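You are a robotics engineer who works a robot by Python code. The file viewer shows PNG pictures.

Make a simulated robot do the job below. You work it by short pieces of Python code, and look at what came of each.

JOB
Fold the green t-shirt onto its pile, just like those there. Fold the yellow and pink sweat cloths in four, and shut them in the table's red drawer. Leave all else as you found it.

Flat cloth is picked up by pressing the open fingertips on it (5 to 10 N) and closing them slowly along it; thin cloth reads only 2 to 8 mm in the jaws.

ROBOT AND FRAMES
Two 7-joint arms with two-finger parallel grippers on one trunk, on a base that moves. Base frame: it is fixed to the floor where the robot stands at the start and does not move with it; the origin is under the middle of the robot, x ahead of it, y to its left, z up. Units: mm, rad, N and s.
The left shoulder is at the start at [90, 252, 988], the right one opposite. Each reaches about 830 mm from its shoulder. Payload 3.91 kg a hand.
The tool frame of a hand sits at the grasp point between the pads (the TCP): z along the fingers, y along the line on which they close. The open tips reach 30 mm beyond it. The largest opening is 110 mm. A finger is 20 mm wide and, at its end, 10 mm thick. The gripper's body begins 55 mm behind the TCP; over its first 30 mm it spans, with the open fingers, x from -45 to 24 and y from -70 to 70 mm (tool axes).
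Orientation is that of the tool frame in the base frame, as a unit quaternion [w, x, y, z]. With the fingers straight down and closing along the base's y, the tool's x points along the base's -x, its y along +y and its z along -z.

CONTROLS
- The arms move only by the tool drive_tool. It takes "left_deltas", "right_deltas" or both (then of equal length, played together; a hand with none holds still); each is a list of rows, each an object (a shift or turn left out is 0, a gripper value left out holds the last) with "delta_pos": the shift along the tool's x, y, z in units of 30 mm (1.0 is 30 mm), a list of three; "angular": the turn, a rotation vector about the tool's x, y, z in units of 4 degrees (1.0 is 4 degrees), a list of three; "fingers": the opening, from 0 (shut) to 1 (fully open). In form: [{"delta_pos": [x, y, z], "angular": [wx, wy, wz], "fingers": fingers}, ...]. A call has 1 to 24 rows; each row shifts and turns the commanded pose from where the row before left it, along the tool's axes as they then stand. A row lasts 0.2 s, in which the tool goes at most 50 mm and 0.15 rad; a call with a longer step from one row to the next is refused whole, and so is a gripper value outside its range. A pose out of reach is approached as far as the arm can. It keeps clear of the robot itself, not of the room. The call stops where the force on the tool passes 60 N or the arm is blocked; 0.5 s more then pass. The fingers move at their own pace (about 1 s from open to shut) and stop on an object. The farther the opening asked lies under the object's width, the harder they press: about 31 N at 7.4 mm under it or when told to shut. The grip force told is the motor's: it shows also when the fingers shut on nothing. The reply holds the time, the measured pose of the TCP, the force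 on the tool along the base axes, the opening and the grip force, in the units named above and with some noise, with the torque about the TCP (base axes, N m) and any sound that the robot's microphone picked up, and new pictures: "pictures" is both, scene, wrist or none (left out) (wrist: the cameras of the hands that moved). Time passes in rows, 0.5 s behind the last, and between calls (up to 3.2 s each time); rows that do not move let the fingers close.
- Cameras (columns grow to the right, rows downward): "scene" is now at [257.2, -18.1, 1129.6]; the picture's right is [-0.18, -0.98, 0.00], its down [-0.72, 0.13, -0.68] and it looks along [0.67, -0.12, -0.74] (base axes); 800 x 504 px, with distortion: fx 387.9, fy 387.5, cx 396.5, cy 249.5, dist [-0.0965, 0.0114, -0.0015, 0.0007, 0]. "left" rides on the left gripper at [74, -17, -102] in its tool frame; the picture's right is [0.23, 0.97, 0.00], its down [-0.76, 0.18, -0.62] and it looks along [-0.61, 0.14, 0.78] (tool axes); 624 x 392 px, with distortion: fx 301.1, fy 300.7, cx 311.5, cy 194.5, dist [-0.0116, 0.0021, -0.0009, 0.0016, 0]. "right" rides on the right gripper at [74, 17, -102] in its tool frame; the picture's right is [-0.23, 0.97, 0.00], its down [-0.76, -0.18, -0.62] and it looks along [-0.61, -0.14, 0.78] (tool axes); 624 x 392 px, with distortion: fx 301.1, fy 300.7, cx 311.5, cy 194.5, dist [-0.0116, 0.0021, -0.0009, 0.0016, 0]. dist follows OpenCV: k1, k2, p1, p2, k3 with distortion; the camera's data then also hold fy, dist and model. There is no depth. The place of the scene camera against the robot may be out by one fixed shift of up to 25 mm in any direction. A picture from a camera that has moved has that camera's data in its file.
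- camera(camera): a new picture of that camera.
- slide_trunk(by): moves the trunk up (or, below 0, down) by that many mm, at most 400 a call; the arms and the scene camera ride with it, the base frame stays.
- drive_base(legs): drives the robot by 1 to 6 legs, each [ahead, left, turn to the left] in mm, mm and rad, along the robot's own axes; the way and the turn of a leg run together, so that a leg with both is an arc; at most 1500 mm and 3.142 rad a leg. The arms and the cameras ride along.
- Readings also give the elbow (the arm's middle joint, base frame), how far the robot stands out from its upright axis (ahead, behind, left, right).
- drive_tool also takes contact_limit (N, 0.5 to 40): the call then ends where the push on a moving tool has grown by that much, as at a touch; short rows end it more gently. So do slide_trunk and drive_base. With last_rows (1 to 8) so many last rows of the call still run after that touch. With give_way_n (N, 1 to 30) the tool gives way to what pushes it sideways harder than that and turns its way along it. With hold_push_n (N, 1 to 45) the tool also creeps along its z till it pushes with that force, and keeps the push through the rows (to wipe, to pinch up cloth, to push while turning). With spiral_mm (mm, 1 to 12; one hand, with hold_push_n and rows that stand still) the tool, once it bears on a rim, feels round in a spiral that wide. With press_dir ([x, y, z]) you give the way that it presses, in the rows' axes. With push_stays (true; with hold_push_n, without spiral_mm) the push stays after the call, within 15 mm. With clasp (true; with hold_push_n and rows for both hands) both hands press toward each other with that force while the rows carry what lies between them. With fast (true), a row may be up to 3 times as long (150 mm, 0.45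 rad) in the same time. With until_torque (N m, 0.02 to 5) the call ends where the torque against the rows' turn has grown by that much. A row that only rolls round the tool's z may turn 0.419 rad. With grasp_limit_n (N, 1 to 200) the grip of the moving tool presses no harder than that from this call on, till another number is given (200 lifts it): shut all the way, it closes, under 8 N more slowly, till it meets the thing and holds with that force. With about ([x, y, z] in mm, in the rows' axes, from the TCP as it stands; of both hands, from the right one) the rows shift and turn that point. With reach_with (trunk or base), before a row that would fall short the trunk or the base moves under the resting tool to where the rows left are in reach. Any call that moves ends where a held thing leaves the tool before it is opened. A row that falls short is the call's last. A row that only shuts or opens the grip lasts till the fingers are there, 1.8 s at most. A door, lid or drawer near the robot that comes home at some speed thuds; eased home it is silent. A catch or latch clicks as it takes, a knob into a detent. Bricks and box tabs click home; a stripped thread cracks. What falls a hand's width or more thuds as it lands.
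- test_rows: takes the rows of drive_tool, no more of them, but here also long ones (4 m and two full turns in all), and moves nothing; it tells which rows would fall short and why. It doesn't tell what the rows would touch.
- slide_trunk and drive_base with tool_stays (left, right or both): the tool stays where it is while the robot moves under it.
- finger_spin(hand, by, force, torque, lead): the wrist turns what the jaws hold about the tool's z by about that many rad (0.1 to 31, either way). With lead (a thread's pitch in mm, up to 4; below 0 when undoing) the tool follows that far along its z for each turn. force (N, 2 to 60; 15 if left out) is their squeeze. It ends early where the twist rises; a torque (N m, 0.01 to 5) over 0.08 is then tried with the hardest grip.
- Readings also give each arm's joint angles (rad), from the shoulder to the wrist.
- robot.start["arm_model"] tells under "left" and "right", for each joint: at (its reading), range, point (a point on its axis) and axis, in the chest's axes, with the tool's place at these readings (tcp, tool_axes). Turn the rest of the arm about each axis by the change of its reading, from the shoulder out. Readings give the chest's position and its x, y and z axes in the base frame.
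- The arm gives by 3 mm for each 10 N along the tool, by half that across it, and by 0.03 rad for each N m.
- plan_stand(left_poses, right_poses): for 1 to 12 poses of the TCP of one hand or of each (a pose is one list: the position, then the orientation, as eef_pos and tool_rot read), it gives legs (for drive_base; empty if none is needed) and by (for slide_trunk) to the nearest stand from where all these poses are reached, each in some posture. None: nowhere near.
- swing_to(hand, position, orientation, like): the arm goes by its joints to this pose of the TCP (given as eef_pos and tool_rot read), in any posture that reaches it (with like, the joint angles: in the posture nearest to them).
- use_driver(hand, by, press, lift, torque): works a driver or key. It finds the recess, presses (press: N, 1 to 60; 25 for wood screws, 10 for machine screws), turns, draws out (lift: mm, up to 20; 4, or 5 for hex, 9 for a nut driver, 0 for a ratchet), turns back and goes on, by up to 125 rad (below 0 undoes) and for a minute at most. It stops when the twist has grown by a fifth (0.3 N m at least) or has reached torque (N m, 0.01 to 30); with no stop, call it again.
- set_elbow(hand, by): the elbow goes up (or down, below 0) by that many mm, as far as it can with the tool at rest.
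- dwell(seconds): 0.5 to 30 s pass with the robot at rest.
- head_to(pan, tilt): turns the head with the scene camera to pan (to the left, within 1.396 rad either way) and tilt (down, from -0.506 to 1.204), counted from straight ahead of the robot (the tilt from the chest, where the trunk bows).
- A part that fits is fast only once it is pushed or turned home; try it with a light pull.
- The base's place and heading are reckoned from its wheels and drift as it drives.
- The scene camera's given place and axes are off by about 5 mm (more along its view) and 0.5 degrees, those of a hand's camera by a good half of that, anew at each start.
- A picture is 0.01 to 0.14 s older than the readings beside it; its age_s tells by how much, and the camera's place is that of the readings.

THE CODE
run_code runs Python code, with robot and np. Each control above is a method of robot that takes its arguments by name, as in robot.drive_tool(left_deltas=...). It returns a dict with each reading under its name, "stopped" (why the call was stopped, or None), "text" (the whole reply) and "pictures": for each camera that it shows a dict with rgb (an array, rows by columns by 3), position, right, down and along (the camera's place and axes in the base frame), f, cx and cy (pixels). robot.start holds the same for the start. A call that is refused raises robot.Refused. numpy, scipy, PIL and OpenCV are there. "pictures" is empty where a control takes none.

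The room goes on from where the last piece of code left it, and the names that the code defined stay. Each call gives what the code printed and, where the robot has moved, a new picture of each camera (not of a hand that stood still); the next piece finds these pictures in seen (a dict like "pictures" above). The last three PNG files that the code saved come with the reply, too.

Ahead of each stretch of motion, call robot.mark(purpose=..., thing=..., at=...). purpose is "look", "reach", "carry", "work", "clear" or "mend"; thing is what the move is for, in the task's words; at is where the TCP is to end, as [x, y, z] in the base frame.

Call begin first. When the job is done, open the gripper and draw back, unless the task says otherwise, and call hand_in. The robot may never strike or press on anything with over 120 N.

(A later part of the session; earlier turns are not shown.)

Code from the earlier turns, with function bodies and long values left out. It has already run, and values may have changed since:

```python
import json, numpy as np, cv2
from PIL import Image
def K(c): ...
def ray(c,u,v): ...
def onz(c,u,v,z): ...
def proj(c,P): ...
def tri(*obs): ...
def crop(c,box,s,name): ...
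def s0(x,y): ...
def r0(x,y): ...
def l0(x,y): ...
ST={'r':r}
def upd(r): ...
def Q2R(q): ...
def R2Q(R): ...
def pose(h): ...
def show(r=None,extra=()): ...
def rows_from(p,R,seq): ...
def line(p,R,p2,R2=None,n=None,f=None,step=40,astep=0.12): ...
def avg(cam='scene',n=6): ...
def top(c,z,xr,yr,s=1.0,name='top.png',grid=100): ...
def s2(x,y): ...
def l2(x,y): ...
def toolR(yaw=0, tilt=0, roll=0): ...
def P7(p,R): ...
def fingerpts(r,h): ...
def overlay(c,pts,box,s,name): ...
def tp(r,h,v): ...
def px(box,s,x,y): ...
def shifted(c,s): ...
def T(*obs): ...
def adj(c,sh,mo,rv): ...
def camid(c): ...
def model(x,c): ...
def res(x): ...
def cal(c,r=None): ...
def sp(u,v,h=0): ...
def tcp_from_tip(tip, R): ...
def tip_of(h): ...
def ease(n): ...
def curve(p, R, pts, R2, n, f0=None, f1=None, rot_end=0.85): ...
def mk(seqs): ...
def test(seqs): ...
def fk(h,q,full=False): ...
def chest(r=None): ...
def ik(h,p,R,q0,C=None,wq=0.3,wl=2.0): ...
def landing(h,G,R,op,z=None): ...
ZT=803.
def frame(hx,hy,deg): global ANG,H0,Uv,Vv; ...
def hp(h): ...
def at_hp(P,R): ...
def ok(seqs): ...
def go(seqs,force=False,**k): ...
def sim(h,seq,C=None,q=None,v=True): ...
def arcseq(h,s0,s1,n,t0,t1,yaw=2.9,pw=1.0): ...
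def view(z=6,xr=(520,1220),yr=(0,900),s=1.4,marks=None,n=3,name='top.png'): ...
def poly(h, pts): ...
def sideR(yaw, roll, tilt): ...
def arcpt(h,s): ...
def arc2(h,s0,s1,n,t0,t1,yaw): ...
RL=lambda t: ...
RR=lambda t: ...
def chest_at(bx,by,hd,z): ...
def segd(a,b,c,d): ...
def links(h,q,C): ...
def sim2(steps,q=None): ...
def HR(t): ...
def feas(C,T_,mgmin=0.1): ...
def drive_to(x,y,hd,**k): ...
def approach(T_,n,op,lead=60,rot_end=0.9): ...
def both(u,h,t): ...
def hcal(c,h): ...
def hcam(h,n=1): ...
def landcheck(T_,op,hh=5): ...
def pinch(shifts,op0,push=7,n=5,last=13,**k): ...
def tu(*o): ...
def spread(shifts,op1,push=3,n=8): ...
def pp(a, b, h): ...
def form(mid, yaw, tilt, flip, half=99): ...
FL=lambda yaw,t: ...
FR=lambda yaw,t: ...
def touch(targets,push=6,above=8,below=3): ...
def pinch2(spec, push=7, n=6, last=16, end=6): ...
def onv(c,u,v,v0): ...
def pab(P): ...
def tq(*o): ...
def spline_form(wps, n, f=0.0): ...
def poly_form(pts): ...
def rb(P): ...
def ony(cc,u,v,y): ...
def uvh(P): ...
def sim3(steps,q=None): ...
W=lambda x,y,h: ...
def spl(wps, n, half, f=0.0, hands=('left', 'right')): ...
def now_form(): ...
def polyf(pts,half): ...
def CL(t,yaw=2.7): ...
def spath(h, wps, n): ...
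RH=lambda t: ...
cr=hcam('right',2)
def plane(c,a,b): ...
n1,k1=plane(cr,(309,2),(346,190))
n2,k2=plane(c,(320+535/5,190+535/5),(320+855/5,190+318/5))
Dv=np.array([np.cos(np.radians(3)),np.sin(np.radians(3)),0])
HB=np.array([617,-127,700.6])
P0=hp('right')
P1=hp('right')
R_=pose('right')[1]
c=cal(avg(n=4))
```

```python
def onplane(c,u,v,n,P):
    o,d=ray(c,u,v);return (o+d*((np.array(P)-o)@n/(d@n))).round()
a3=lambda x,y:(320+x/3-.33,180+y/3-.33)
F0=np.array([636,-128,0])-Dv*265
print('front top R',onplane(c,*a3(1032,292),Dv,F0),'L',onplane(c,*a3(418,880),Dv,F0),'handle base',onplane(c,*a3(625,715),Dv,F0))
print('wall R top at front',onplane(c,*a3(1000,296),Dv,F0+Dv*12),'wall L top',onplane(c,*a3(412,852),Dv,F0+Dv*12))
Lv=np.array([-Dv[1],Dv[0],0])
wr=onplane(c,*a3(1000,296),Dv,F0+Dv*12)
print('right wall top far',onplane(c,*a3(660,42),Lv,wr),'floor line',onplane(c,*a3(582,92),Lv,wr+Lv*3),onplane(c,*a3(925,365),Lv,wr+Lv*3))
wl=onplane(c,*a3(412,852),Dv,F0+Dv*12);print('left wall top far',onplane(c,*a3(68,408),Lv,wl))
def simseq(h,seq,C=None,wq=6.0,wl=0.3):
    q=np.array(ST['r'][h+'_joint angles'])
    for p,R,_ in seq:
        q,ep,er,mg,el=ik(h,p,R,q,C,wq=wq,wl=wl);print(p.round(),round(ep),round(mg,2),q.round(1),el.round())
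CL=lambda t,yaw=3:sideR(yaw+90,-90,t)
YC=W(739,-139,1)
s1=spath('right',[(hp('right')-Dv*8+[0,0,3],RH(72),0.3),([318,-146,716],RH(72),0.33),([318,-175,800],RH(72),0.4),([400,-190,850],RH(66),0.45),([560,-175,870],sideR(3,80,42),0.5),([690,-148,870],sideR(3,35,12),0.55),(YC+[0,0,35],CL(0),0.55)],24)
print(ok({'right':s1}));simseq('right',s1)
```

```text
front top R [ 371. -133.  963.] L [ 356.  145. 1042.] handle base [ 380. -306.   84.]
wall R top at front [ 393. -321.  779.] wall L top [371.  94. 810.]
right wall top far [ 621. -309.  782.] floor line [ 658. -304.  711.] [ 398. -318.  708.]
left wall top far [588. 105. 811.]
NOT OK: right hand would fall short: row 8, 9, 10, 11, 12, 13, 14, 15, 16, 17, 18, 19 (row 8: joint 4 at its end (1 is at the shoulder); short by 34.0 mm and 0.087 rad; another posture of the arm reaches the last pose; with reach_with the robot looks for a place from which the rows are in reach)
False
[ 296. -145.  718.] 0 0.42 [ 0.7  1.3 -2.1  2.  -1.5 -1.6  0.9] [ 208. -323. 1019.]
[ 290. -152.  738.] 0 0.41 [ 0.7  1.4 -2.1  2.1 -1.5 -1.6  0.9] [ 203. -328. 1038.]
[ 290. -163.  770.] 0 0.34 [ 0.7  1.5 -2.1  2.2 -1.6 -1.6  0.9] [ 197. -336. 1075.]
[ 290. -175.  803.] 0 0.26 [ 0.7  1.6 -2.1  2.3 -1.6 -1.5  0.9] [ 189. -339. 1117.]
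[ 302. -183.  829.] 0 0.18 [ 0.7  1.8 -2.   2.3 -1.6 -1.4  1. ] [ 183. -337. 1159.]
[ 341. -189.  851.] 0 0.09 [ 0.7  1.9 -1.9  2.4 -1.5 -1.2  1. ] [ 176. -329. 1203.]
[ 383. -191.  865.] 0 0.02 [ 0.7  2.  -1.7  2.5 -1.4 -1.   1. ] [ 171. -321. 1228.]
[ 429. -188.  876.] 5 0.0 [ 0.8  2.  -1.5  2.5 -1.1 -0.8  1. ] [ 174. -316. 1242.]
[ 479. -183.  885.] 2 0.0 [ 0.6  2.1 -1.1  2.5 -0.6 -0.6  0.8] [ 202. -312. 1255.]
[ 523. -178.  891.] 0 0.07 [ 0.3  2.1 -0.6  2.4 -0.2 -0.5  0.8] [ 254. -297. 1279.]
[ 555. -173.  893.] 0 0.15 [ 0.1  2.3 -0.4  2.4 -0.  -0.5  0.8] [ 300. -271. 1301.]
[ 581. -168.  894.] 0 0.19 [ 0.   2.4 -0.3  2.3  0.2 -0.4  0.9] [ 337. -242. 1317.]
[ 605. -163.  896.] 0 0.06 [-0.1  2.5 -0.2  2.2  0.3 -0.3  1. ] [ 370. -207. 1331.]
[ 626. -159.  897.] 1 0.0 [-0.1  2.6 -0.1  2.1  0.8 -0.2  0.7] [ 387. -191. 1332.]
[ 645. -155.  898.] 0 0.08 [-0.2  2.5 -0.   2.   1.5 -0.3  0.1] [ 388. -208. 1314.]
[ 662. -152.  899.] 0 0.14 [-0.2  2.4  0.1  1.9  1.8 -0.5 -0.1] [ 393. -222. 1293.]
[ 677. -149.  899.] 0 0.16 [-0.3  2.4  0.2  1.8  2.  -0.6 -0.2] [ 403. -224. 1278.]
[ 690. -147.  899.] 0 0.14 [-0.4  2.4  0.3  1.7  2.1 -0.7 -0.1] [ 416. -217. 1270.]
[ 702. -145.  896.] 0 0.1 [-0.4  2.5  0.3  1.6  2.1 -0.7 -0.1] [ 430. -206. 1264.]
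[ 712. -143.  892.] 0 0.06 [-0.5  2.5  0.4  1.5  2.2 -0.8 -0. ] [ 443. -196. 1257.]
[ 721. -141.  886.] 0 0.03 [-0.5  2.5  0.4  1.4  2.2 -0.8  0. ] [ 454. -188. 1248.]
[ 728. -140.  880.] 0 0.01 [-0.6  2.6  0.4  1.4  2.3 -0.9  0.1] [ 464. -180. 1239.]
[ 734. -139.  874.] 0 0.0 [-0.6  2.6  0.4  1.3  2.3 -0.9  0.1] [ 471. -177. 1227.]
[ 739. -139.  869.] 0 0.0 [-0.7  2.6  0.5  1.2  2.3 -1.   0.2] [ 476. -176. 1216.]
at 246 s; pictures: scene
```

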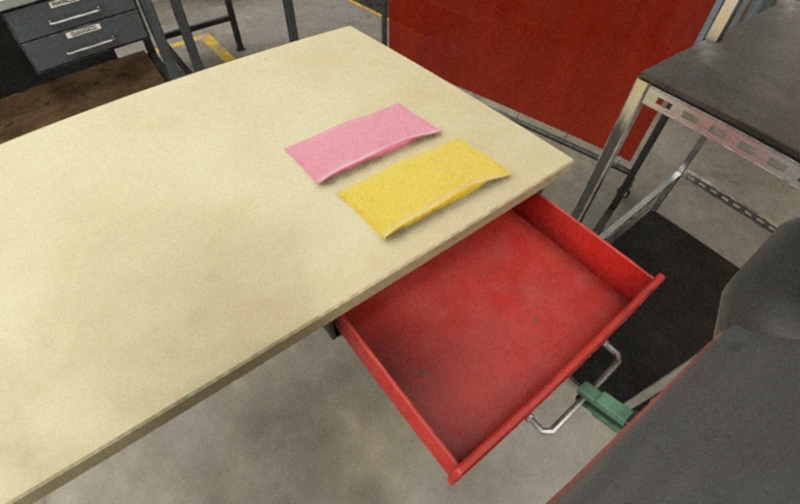

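```python
print('walls',[onz(c,*a3(*p),752).round() for p in((1000,296),(660,42),(412,852),(68,408))],'front',[onz(c,*a3(*p),775).round() for p in((1032,292),(418,880))],'floor',[onz(c,*a3(*p),680).round() for p in((582,92),(925,365))])
s1=spath('right',[(hp('right')-Dv*8+[0,0,3],RH(72),0.3),([320,-144,716],RH(74),0.33),([322,-140,800],RH(86),0.35),([345,-138,855],RH(90),0.38),([470,-132,868],RH(88),0.4),([590,-130,868],RH(74),0.45),([650,-132,866],RH(48),0.5)],22)
print(ok({'right':s1}));simseq('right',s1)
```

```text
walls [array([ 395., -350.,  752.]), array([ 638., -340.,  752.]), array([374.,  82., 752.]), array([620.,  94., 752.])] front [array([ 384., -343.,  775.]), array([364.,  91., 775.])] floor [array([ 675., -332.,  680.]), array([ 400., -344.,  680.])]
True
[ 304. -144.  715.] 0 0.42 [ 0.7  1.3 -2.1  2.  -1.5 -1.6  0.9] [ 210. -321. 1015.]
[ 291. -146.  726.] 0 0.37 [ 0.7  1.3 -2.1  2.  -1.5 -1.6  0.9] [ 206. -322. 1017.]
[ 291. -145.  743.] 0 0.32 [ 0.7  1.3 -2.1  2.1 -1.6 -1.7  0.9] [ 205. -324. 1023.]
[ 291. -144.  766.] 0 0.28 [ 0.6  1.4 -2.1  2.1 -1.7 -1.7  0.8] [ 203. -327. 1032.]
[ 292. -142.  793.] 0 0.24 [ 0.6  1.4 -2.1  2.1 -1.7 -1.8  0.8] [ 200. -330. 1043.]
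[ 295. -141.  820.] 0 0.22 [ 0.6  1.5 -2.1  2.2 -1.8 -1.8  0.8] [ 198. -333. 1061.]
[ 308. -140.  849.] 0 0.22 [ 0.7  1.5 -2.1  2.3 -1.8 -1.8  0.8] [ 195. -337. 1085.]
[ 325. -139.  858.] 0 0.18 [ 0.7  1.6 -2.   2.3 -1.8 -1.7  0.8] [ 195. -338. 1096.]
[ 352. -137.  863.] 0 0.14 [ 0.7  1.6 -2.   2.4 -1.7 -1.6  0.8] [ 195. -339. 1106.]
[ 387. -136.  867.] 0 0.11 [ 0.8  1.6 -1.9  2.4 -1.6 -1.5  0.8] [ 196. -339. 1111.]
[ 422. -134.  869.] 0 0.1 [ 0.9  1.6 -1.8  2.4 -1.5 -1.4  0.8] [ 199. -339. 1111.]
[ 455. -133.  870.] 0 0.1 [ 0.9  1.6 -1.8  2.4 -1.4 -1.3  0.8] [ 202. -339. 1112.]
[ 490. -132.  872.] 0 0.09 [ 1.   1.6 -1.7  2.4 -1.2 -1.2  0.7] [ 205. -339. 1113.]
[ 523. -132.  874.] 0 0.11 [ 1.1  1.6 -1.6  2.4 -1.  -1.   0.6] [ 210. -339. 1110.]
[ 551. -132.  875.] 0 0.13 [ 1.1  1.6 -1.5  2.4 -0.8 -0.9  0.5] [ 217. -339. 1106.]
[ 570. -132.  877.] 0 0.14 [ 1.2  1.6 -1.5  2.4 -0.6 -0.8  0.4] [ 221. -338. 1105.]
[ 586. -132.  880.] 0 0.15 [ 1.2  1.6 -1.4  2.4 -0.4 -0.8  0.3] [ 227. -338. 1104.]
[ 600. -132.  881.] 0 0.17 [ 1.3  1.5 -1.4  2.3 -0.2 -0.7  0.1] [ 233. -337. 1101.]
[ 611. -132.  883.] 0 0.2 [ 1.3  1.5 -1.4  2.3  0.1 -0.7 -0.1] [ 241. -336. 1098.]
[ 619. -132.  884.] 0 0.23 [ 1.4  1.5 -1.3  2.3  0.3 -0.8 -0.2] [ 248. -335. 1096.]
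[ 625. -133.  885.] 0 0.25 [ 1.4  1.5 -1.3  2.3  0.4 -0.8 -0.3] [ 254. -334. 1094.]
[ 628. -133.  886.] 0 0.27 [ 1.5  1.5 -1.3  2.2  0.5 -0.8 -0.4] [ 259. -333. 1093.]
at 246 s; pictures: scene
```

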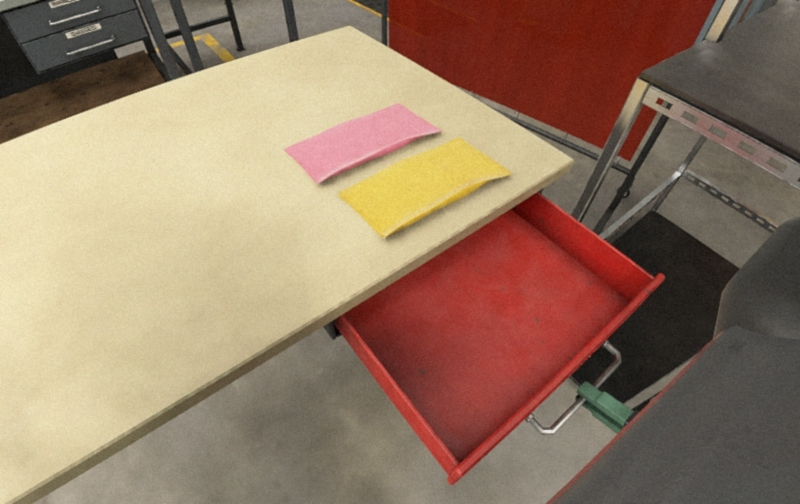

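```python
robot.mark(purpose="reach", thing="yellow sweat cloth, middle of the strip", at=(YC+[0,0,62]).round().tolist())
P=hp('right');R_=pose('right')[1]
s0_=[(at_hp(P,R_),R_,0.2),(at_hp(P,R_),R_,0.3)]
s1=spath('right',[([316,-144,712],RH(74),0.33),([316,-141,800],RH(86),0.35),([345,-139,865],RH(90),0.38),([470,-134,878],RH(88),0.4),([590,-132,876],RH(74),0.45),([650,-133,870],RH(48),0.5)],22)
s1=[(p,R,max(f,0.3)) for p,R,f in s1]
r=go({'right':s0_+s1});show()
OP=56
r=go({'right':spath('right',[([715,-138,865],sideR(3,45,16),OP/110),(YC+[0,0,35],CL(0),OP/110)],16)});show()
```

```text
t 252.3 stopped: None
left [565.7, 469.5, 934.5] [0.047, 0.673, 0.736, 0.054] F [-0.1, -0.2, 0.2] open 38.4 grip 0.1 elb [422.2, 750.2, 1086.1] q [1.859, 0.937, -1.342, 2.229, 1.375, -1.669, -0.22]
right [620.4, -133.3, 893.5] [-0.296, 0.662, -0.629, 0.279] F [-1.6, -0.3, -2.9] open 54.9 grip 0.1 elb [249.0, -334.0, 1093.0] q [1.248, 1.484, -1.096, 2.269, 0.555, -0.827, -0.457]
base [136.9, 244.5, -0.008] chest [185.2, 247.4, 1132.9] [0.8834, -0.0023, -0.4685] trunk [-388.0, 127.0] out [530.0, 300.0, 570.0, 650.0]
t 256.0 stopped: None
left [565.7, 469.5, 934.5] [0.047, 0.673, 0.736, 0.054] F [-0.1, -0.2, 0.0] open 38.4 grip 0.0 elb [422.1, 750.1, 1087.1] q [1.857, 0.937, -1.344, 2.229, 1.374, -1.667, -0.22]
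right [739.1, -140.0, 868.7] [0.0, -0.025, 1.0, 0.002] F [-0.2, -0.4, 0.0] open 54.9 grip 0.1 elb [441.0, -216.9, 1028.2] q [1.611, 0.761, -0.976, 1.229, 1.18, -1.709, 0.293]
base [136.9, 244.5, -0.008] chest [185.3, 247.6, 1133.4] [0.8839, -0.0023, -0.4677] trunk [-388.0, 127.0] out [650.0, 300.0, 570.0, 540.0]
at 256 s; pictures: scene, right
```

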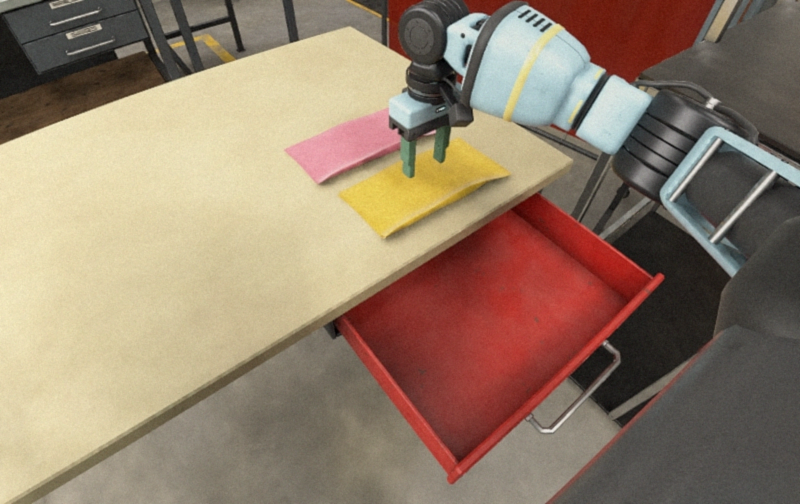

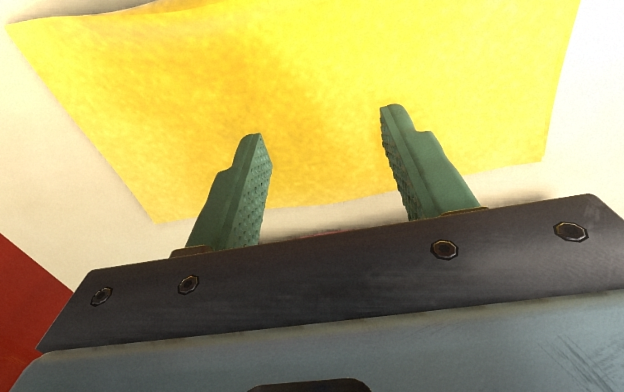

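```python
cr=hcam('right');k=[onz(cr,152,222,ZT+2),onz(cr,541,161,ZT+2),onz(cr,3,24,ZT+5),onz(cr,580,0,ZT+5),onz(cr,75,127,ZT+3),onz(cr,560,80,ZT+3)];print(np.round(k,1))
ym=(k[4][1]+k[5][1])/2;print(ym,(k[0][1]+k[1][1])/2)
assert abs(ym+139)<8
robot.mark(purpose="work", thing="yellow sweat cloth, pinch the strip's middle for the second fold", at=[736,round(ym),835])
r=touch({'right':(W(736,ym,2),CL(0))},8,above=8,below=4)
assert r['right_contact_force'][2]>4
r=pinch2({'right':(np.zeros(3),CL(0))},push=8,n=8,last=14,end=4);show()
```

```text
[[ 804.1 -282.1  805. ]
 [ 799.1   -3.1  805. ]
 [ 665.9 -284.2  808. ]
 [ 706.   -12.9  808. ]
 [ 721.6 -287.3  806. ]
 [ 744.6   -8.7  806. ]]
-147.95213586890011 -142.61306884379627
Traceback (most recent call last):
  File "code94", line 4, in <module>
    assert abs(ym+139)<8
           ^^^^^^^^^^^^^
AssertionError
at 256 s; pictures: none, as the robot has not moved
```

```python
ym=-146
robot.mark(purpose="work", thing="yellow sweat cloth, pinch the strip's middle for the second fold", at=[736,ym,835])
r=touch({'right':(W(736,ym,2),CL(0))},8,above=8,below=4)
assert r['right_contact_force'][2]>4
r=pinch2({'right':(np.zeros(3),CL(0))},push=8,n=8,last=14,end=4);show()
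crop(avg(n=4),(320,110,530,260),5,'a.png')
```

```text
{'right': (array([ 735.6, -145.7,    1.6]), [-1.9, -0.4, 9.6])}
t 263.7 stopped: None
left [565.3, 469.9, 934.8] [0.047, 0.673, 0.736, 0.054] F [-0.1, 0.0, 0.1] open 38.4 grip 0.1 elb [422.1, 750.1, 1087.1] q [1.857, 0.937, -1.344, 2.229, 1.374, -1.667, -0.22]
right [736.2, -145.5, 834.7] [0.005, -0.026, 1.0, 0.0] F [0.0, -1.9, 8.7] open 8.7 grip 31.4 elb [434.9, -217.0, 1013.1] q [1.548, 0.763, -0.974, 1.215, 1.15, -1.637, 0.271]
base [136.9, 244.5, -0.008] chest [184.6, 247.7, 1133.5] [0.8841, -0.0025, -0.4672] trunk [-388.0, 126.0] out [650.0, 300.0, 570.0, 540.0]
at 264 s; pictures: scene, right, a.png
```

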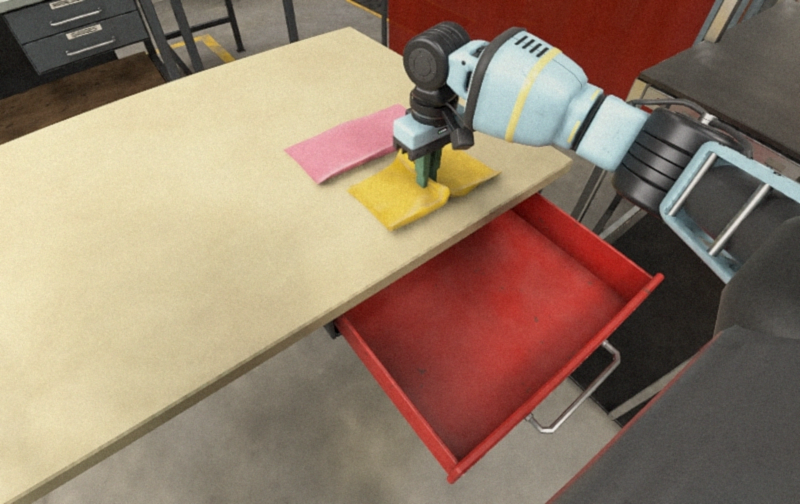

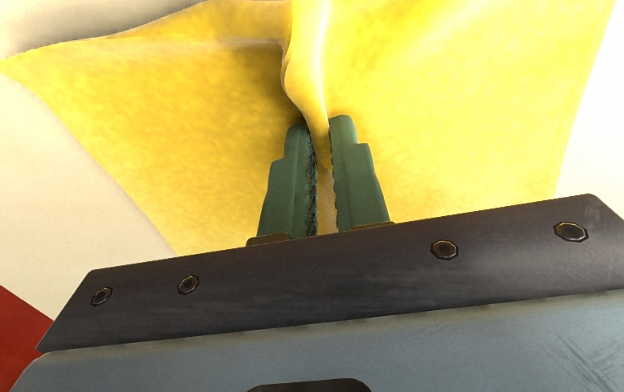

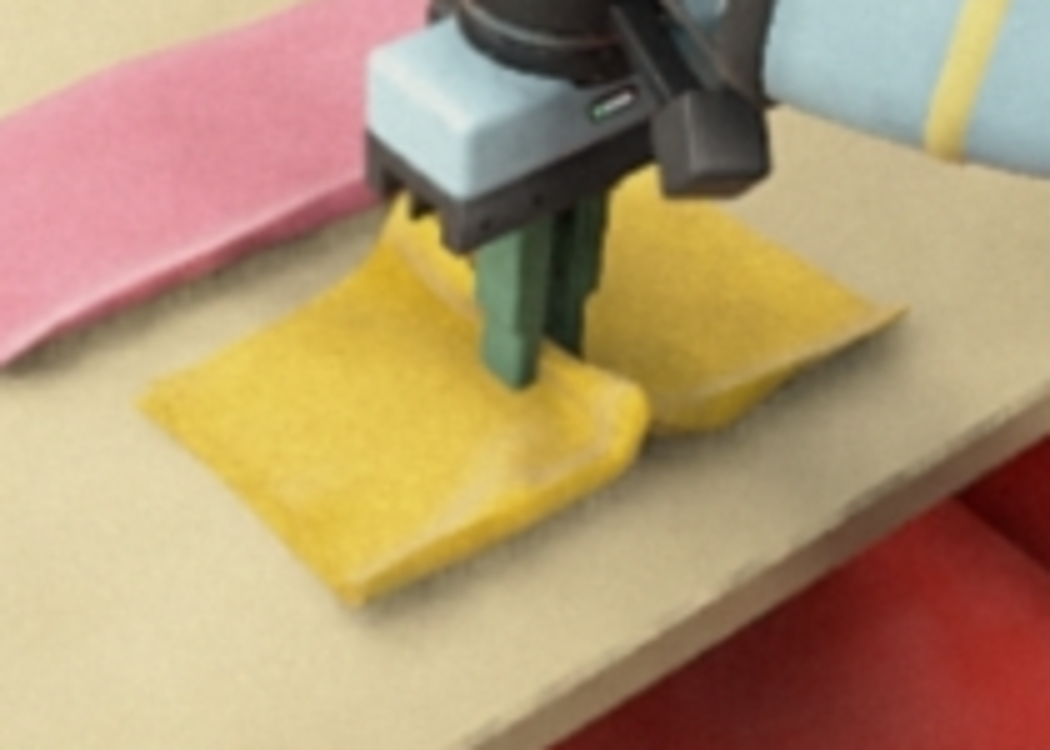

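```python
robot.mark(purpose="carry", thing="yellow sweat cloth, folded in four, into the red drawer", at=[510,-60,725])
r=go({'right':spath('right',[(W(734,-146,70),CL(0),0),(W(715,-140,135),CL(0),0)],10)});show()
crop(avg(n=4),(340,60,540,240),5,'a.png')
```

```text
t 266.2 stopped: None
left [565.3, 469.6, 934.6] [0.047, 0.673, 0.736, 0.054] F [0.0, -0.2, 0.4] open 38.4 grip 0.0 elb [421.0, 750.1, 1086.9] q [1.855, 0.937, -1.344, 2.229, 1.374, -1.667, -0.22]
right [715.4, -140.6, 963.8] [-0.003, -0.026, 1.0, 0.0] F [-0.4, -0.3, 0.1] open 8.3 grip 31.2 elb [434.9, -238.1, 1073.0] q [1.773, 0.85, -1.012, 1.375, 1.314, -1.868, 0.38]
base [136.9, 244.5, -0.007] chest [184.9, 247.4, 1133.8] [0.8841, -0.0023, -0.4673] trunk [-388.0, 126.0] out [630.0, 300.0, 570.0, 560.0]
at 267 s; pictures: scene, right, a.png
```

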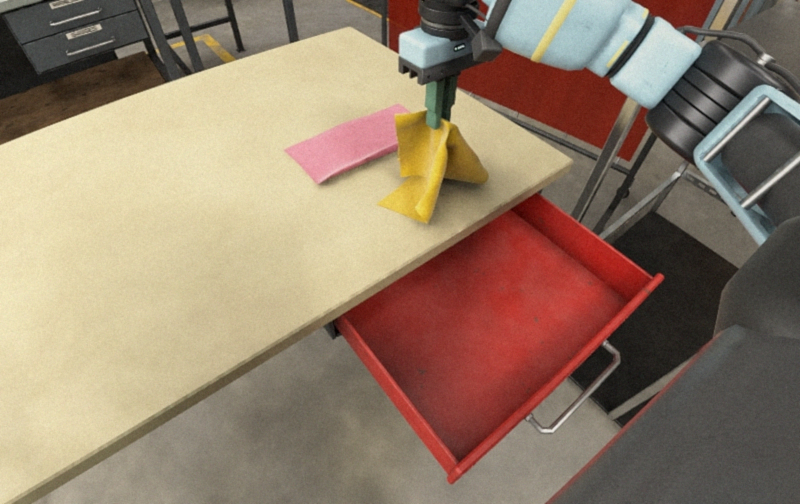

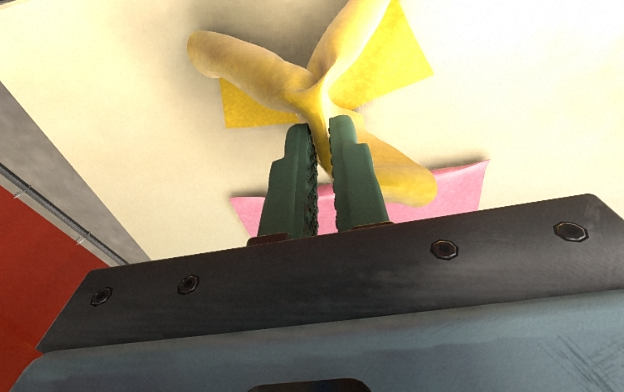

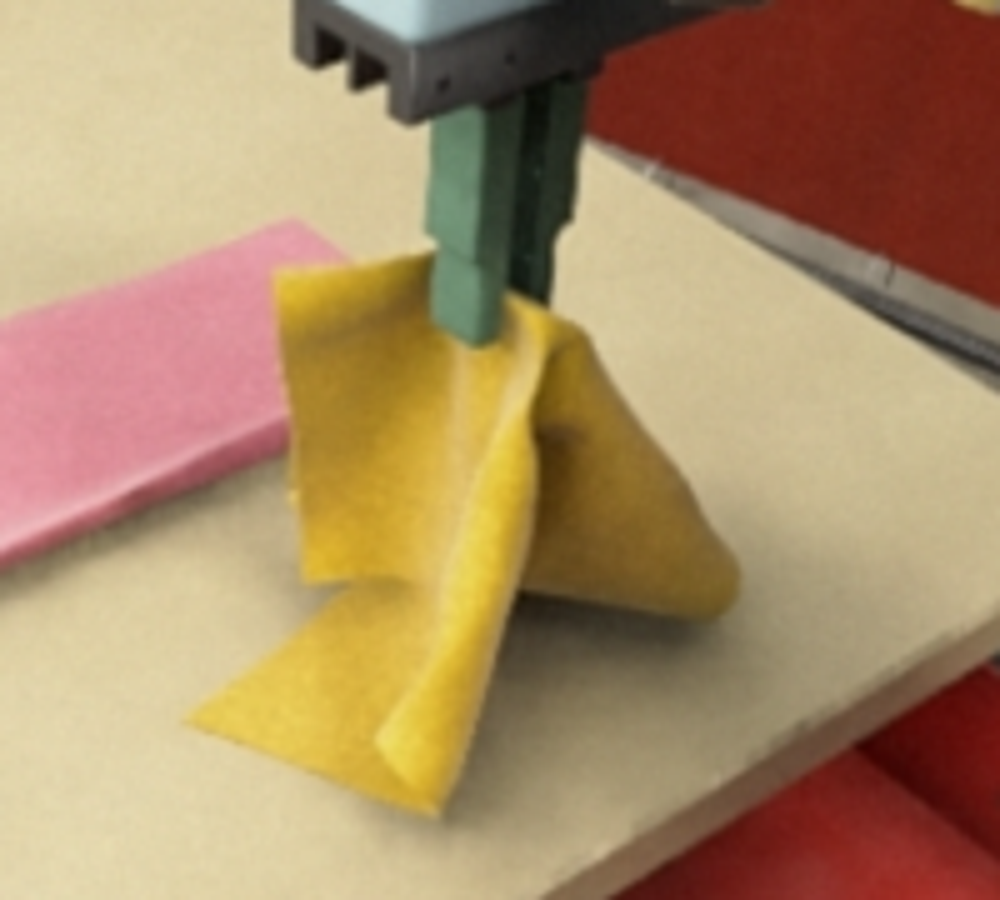

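```python
c=cal(avg(n=8));cr=hcam('right',5)
z5=lambda x,y:(c,340+x/5-.4,60+y/5-.4)
print('left tip',tri(z5(187,722),(cr,434,74)))
print('far lobe',tri(z5(277,272),(cr,432,192)))
print('right lobe',tri(z5(738,590),(cr,188,42)))
print('hp',hp('right').round())
crop(cr,(160,0,480,230),3.6,'a.png');crop(c,(365,95,505,235),7,'b.png')
```

```text
left tip (array([740.5, -44.5, 803.1]), [0.4, 0.4])
far lobe (array([751. , -88. , 946.4]), [2.2, 2.2])
right lobe (array([ 680.5, -234.5,  812.1]), [3.0, 3.0])
hp [ 715. -141.  934.]
at 267 s; pictures: a.png, b.png
```

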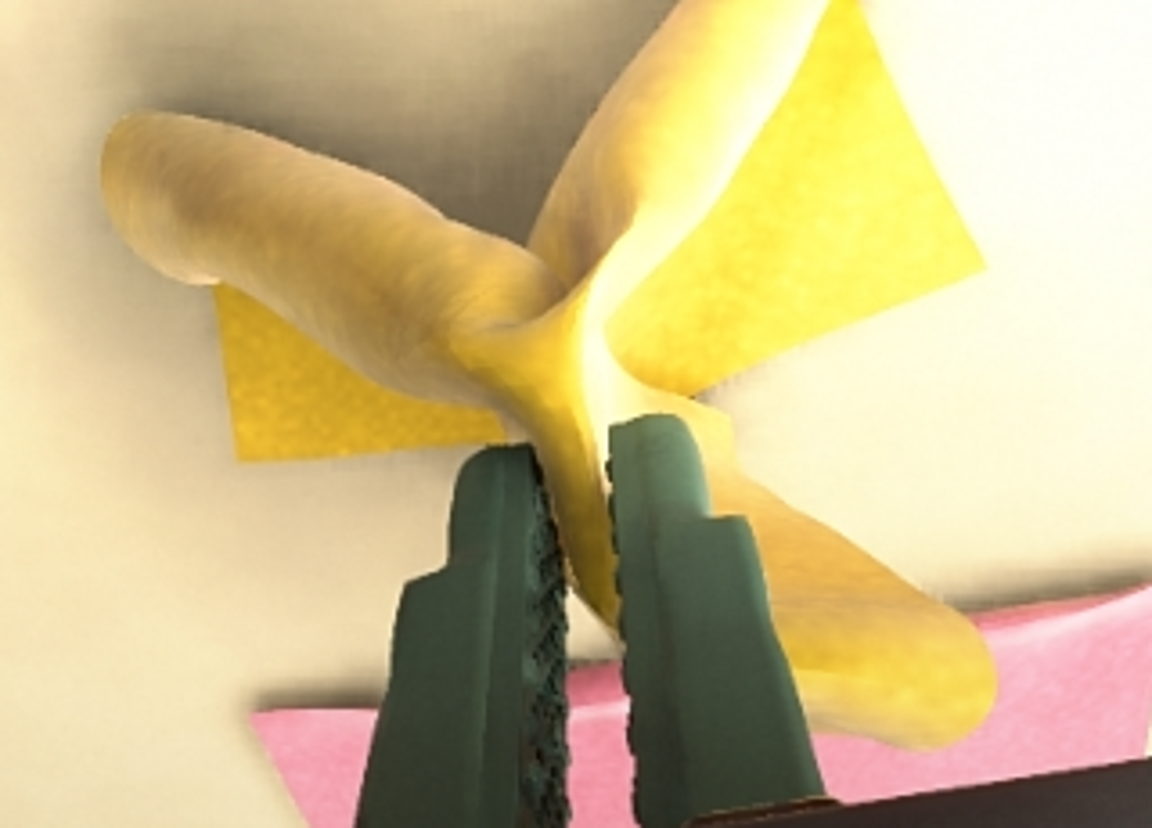

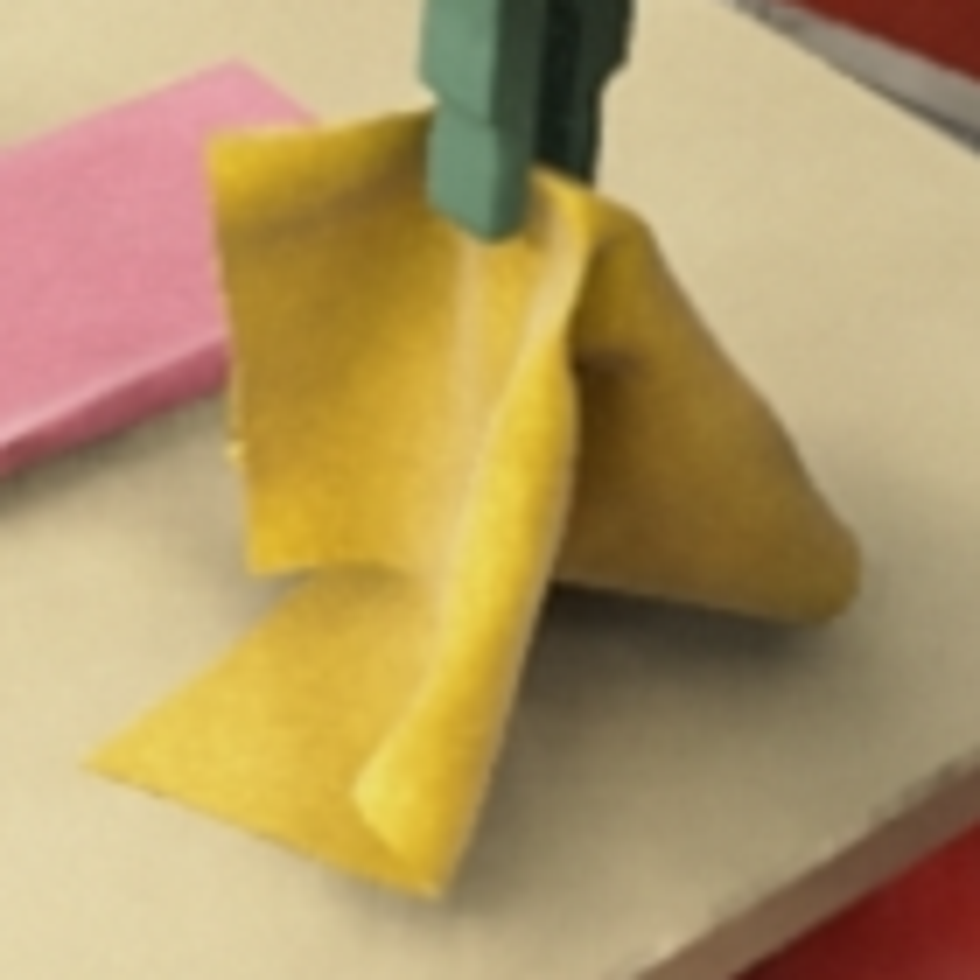

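```python
c=cal(avg(n=4)); Image.fromarray(c['rgb']).save('s.png')
cr=hcam('right',2); crop(cr,(0,0,624,392),1.6,'r.png')
top(c,ZT+3,(560,1060),(-400,200),1.8,'top.png',50)
show()
```

```text
t 266.2 stopped: None
left [565.3, 469.6, 934.6] [0.047, 0.673, 0.736, 0.054] F [0.0, -0.2, 0.4] open 38.4 grip 0.0 elb [421.0, 750.1, 1086.9] q [1.855, 0.937, -1.344, 2.229, 1.374, -1.667, -0.22]
right [715.4, -140.6, 963.8] [-0.003, -0.026, 1.0, 0.0] F [-0.4, -0.3, 0.1] open 8.3 grip 31.2 elb [434.9, -238.1, 1073.0] q [1.773, 0.85, -1.012, 1.375, 1.314, -1.868, 0.38]
base [136.9, 244.5, -0.007] chest [184.9, 247.4, 1133.8] [0.8841, -0.0023, -0.4673] trunk [-388.0, 126.0] out [630.0, 300.0, 570.0, 560.0]
at 267 s; pictures: s.png, r.png, top.png
```

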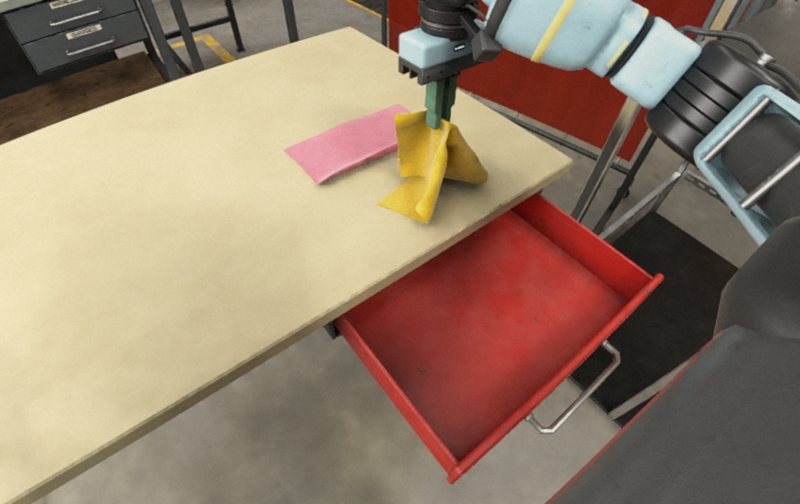

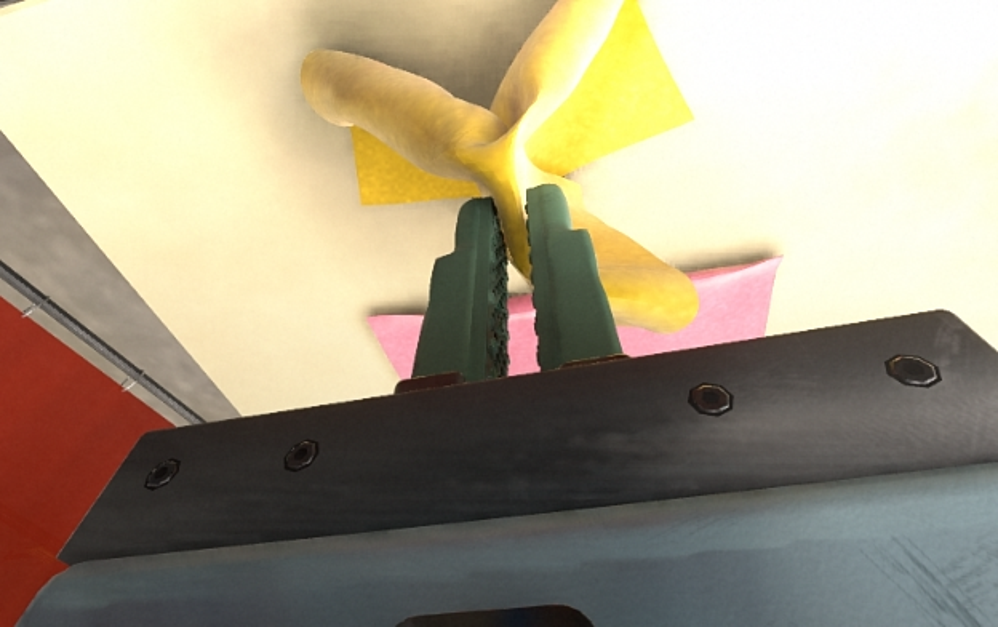

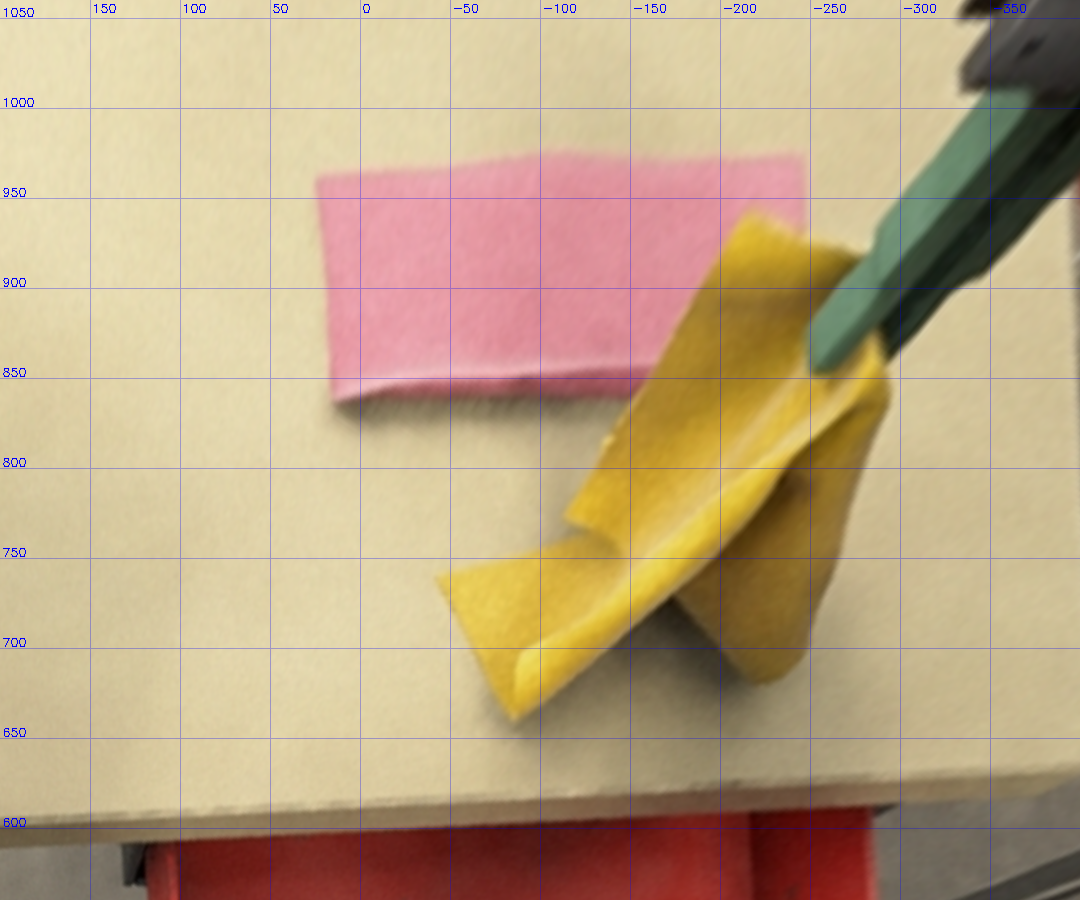

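```python
robot.mark(purpose='mend',thing='yellow sweat cloth',at=[668,-150,868])
s=spath('right',[(W(688,-146,88),CL(0),0),(W(668,-150,35),CL(0),0)],7)
s+=[(s[-1][0],CL(0),34/110)]*3
s+=line(s[-1][0],CL(0),at_hp(W(668,-150,125),CL(0)),CL(0),n=4,f=34/110)
r=go({'right':s},pictures='none')
c=cal(avg(n=4)); crop(c,(300,60,580,260),3.5,'s.png')
cr=hcam('right',2); crop(cr,(0,0,624,392),1.6,'r.png')
top(c,ZT+3,(560,1060),(-400,200),1.8,'top.png',50)
show()
```

```text
t 270.4 stopped: None
left [565.3, 469.7, 934.5] [0.047, 0.673, 0.736, 0.054] F [0.0, 0.0, 0.2] open 38.4 grip 0.0 elb [421.0, 750.1, 1086.9] q [1.854, 0.937, -1.346, 2.227, 1.372, -1.665, -0.22]
right [667.8, -149.8, 958.2] [-0.002, -0.031, 1.0, 0.0] F [-0.5, -0.3, 0.3] open 34.3 grip 0.1 elb [396.0, -269.9, 1067.3] q [1.684, 0.993, -0.969, 1.6, 1.372, -1.861, 0.456]
base [136.9, 244.5, -0.008] chest [184.8, 247.6, 1134.2] [0.8844, -0.0024, -0.4667] trunk [-388.0, 126.0] out [580.0, 300.0, 570.0, 590.0]
at 270 s; pictures: scene, right, s.png, r.png, top.png
```

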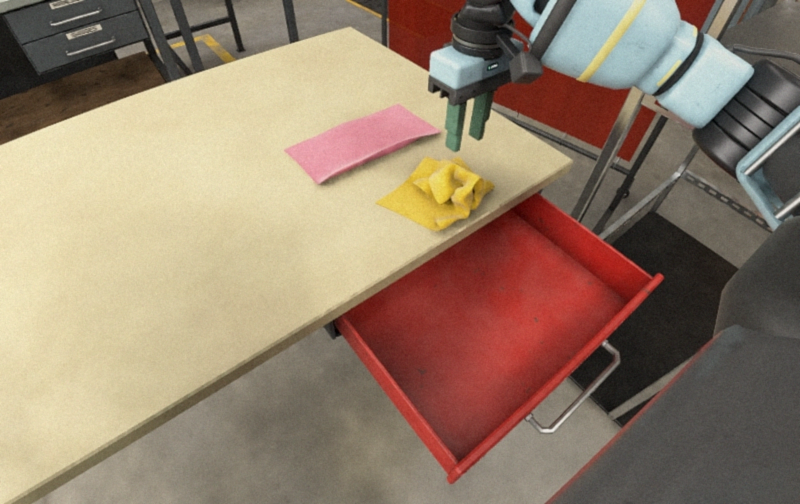

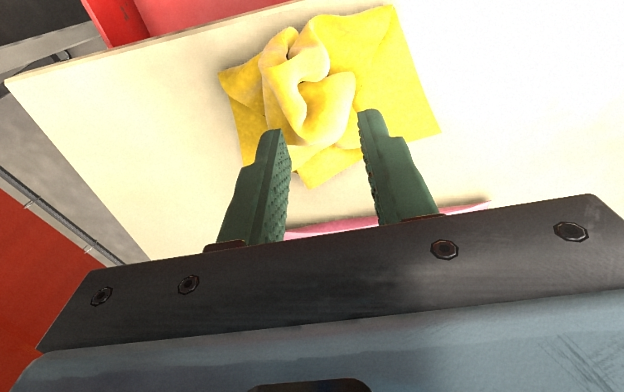

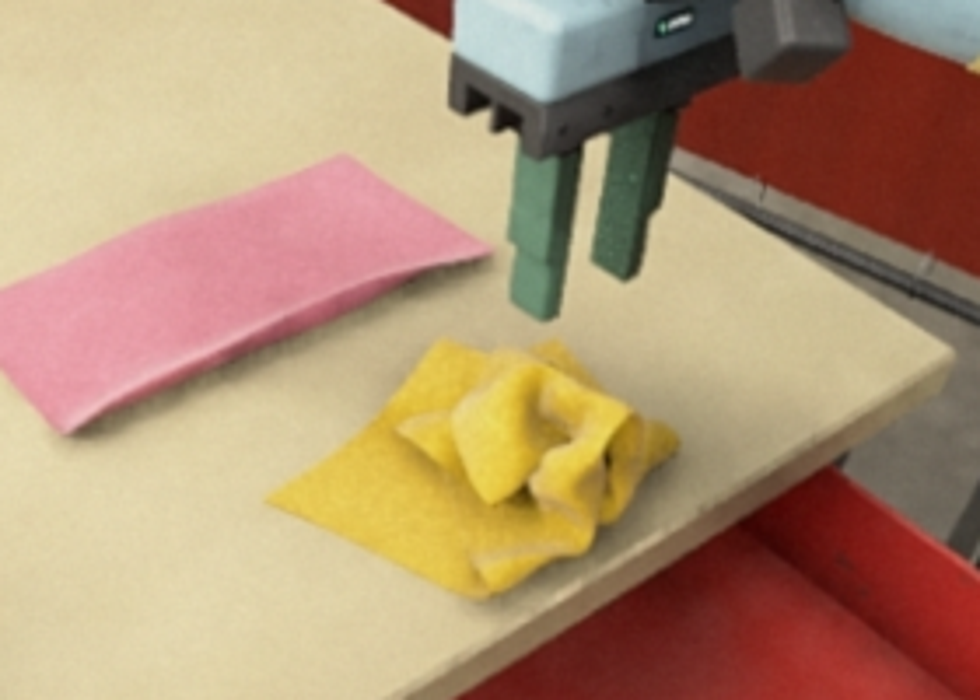

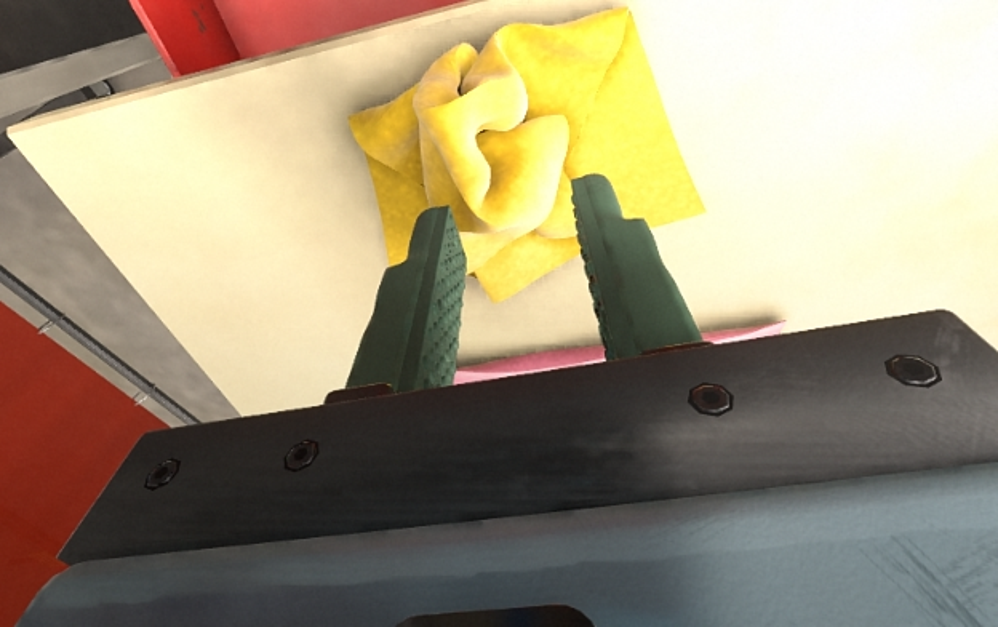

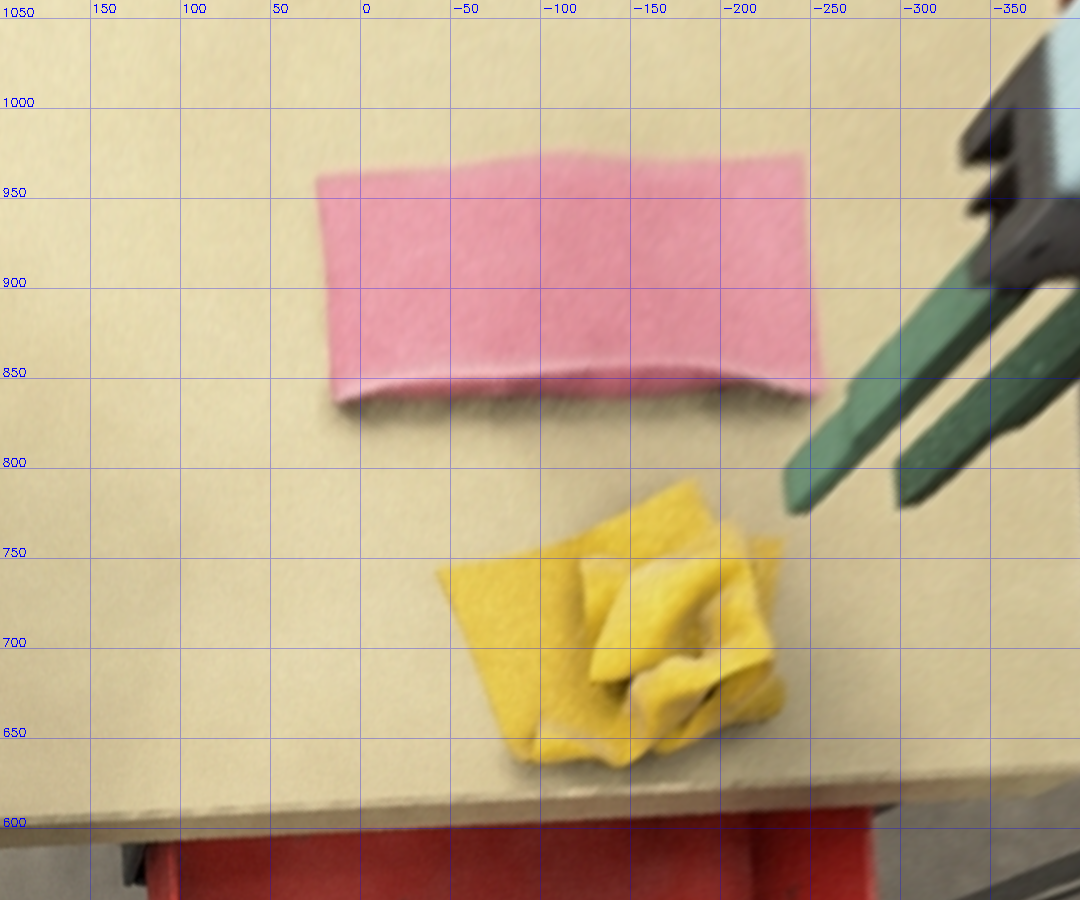

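```python
print('corners scene',[onz(c,*p,ZT+2).round() for p in[(300+266/3.5,60+500/3.5),(300+557/3.5,60+341/3.5)]])
print('right cam',[onz(cr,u/1.6,v/1.6,ZT+2).round() for u,v in[(705,211),(629,8),(580,234),(388,265),(370,170),(350,117)]])
for bx,by,hd in[(265,128,-0.1),(265,110,-0.1)]:
    C=chest_at(bx,by,hd,1133);print(bx,by,hd)
    q0={h:np.array(ST['r'][h+'_joint angles']) for h in('left','right')}
    st=[('pre',C,form(W(740,-100,100),183,-5,1,130)),('pinch',C,form(W(745,-140,0),183,-5,1,85)),('spread',C,form(W(720,-140,120),183,-10,1,115)),('hang',C,form(W(650,-140,270),183,-25,1,115)),
        ('far',C,form(W(790,-135,115),183,-15,1,115)),('mid',C,form(W(720,-138,55),183,-35,1,115)),('end',C,form(W(680,-140,18),183,-43,1,115))]
    sim3(st,q0)
```

```text
corners scene [array([743., -44., 805.]), array([ 758., -234.,  805.])]
right cam [array([744., -46., 805.]), array([634., -90., 805.]), array([ 747., -119.,  805.]), array([ 749., -241.,  805.]), array([ 688., -231.,  805.]), array([ 659., -232.,  805.])]
265 128 -0.1
pre | l err0 mg0.34 q[ 2.   0.1 -1.5  1.6  1.4 -1.7  0. ] elb[ 686.  335. 1096.] | r err0 mg0.31 q[ 1.7  1.  -1.1  1.8  1.4 -1.7 -0.9] elb[ 481. -407. 1066.]
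pinch | l err0 mg0.19 q[ 1.8 -0.2 -1.6  1.1  1.3 -1.5 -0.1] elb[ 655.  244. 1053.] | r err0 mg0.51 q[ 1.6  0.9 -1.2  1.8  1.2 -1.5 -0.9] elb[ 476. -401. 1032.]
spread | l err0 mg0.32 q[ 2.1 -0.1 -1.5  1.5  1.4 -1.6  0.1] elb[ 676.  281. 1129.] | r err0 mg0.39 q[ 1.8  1.1 -1.2  2.   1.4 -1.6 -0.9] elb[ 440. -432. 1085.]
hang | l err0 mg0.24 q[ 2.5 -0.1 -1.4  1.7  1.6 -1.8  0.4] elb[ 642.  264. 1255.] | r err0 mg0.25 q[ 2.   1.4 -1.   2.3  1.6 -1.7 -0.8] elb[ 369. -457. 1136.]
far | l err0 mg0.31 q[ 2.2 -0.1 -1.7  1.3  1.4 -1.5 -0. ] elb[ 675.  280. 1151.] | r err0 mg0.50 q[ 1.8  1.  -1.2  1.8  1.3 -1.5 -1. ] elb[ 479. -412. 1085.]
mid | l err0 mg0.23 q[ 2.1 -0.2 -1.9  1.7  1.  -1.6  0.5] elb[ 668.  255. 1125.] | r err0 mg0.28 q[ 1.6  1.3 -1.3  2.2  0.9 -1.  -0.7] elb[ 365. -455. 1081.]
end | l err0 mg0.13 q[ 2.  -0.3 -2.   1.7  0.8 -1.7  0.7] elb[ 653.  225. 1092.] | r err0 mg0.16 q[ 1.4  1.5 -1.4  2.4  0.4 -0.8 -0.4] elb[ 324. -461. 1087.]
265 110 -0.1
pre | l err0 mg0.34 q[ 2.   0.1 -1.5  1.6  1.4 -1.7  0.1] elb[ 687.  335. 1096.] | r err0 mg0.30 q[ 1.7  0.9 -1.1  1.9  1.4 -1.7 -0.9] elb[ 490. -419. 1065.]
pinch | l err0 mg0.26 q[ 1.8 -0.1 -1.6  1.2  1.3 -1.5 -0. ] elb[ 662.  245. 1052.] | r err0 mg0.50 q[ 1.6  0.9 -1.3  1.8  1.2 -1.5 -0.9] elb[ 485. -412. 1030.]
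spread | l err0 mg0.37 q[ 2.1 -0.  -1.5  1.6  1.4 -1.6  0.2] elb[ 681.  281. 1129.] | r err0 mg0.38 q[ 1.8  1.1 -1.2  2.   1.4 -1.6 -0.9] elb[ 450. -445. 1085.]
hang | l err0 mg0.24 q[ 2.5 -0.1 -1.4  1.8  1.6 -1.8  0.4] elb[ 647.  263. 1257.] | r err0 mg0.22 q[ 2.   1.3 -1.   2.3  1.6 -1.7 -0.8] elb[ 384. -471. 1137.]
far | l err0 mg0.37 q[ 2.2 -0.  -1.7  1.4  1.4 -1.5  0. ] elb[ 679.  281. 1153.] | r err0 mg0.49 q[ 1.8  1.  -1.3  1.8  1.3 -1.5 -0.9] elb[ 487. -425. 1086.]
mid | l err0 mg0.28 q[ 2.1 -0.1 -1.9  1.7  1.  -1.6  0.5] elb[ 673.  253. 1127.] | r err0 mg0.25 q[ 1.6  1.3 -1.3  2.3  0.8 -1.1 -0.6] elb[ 377. -470. 1076.]
end | l err0 mg0.17 q[ 2.  -0.2 -2.   1.8  0.8 -1.7  0.7] elb[ 659.  220. 1096.] | r err0 mg0.14 q[ 1.4  1.4 -1.4  2.4  0.4 -0.9 -0.4] elb[ 336. -477. 1078.]
at 270 s; pictures: none, as the robot has not moved
```

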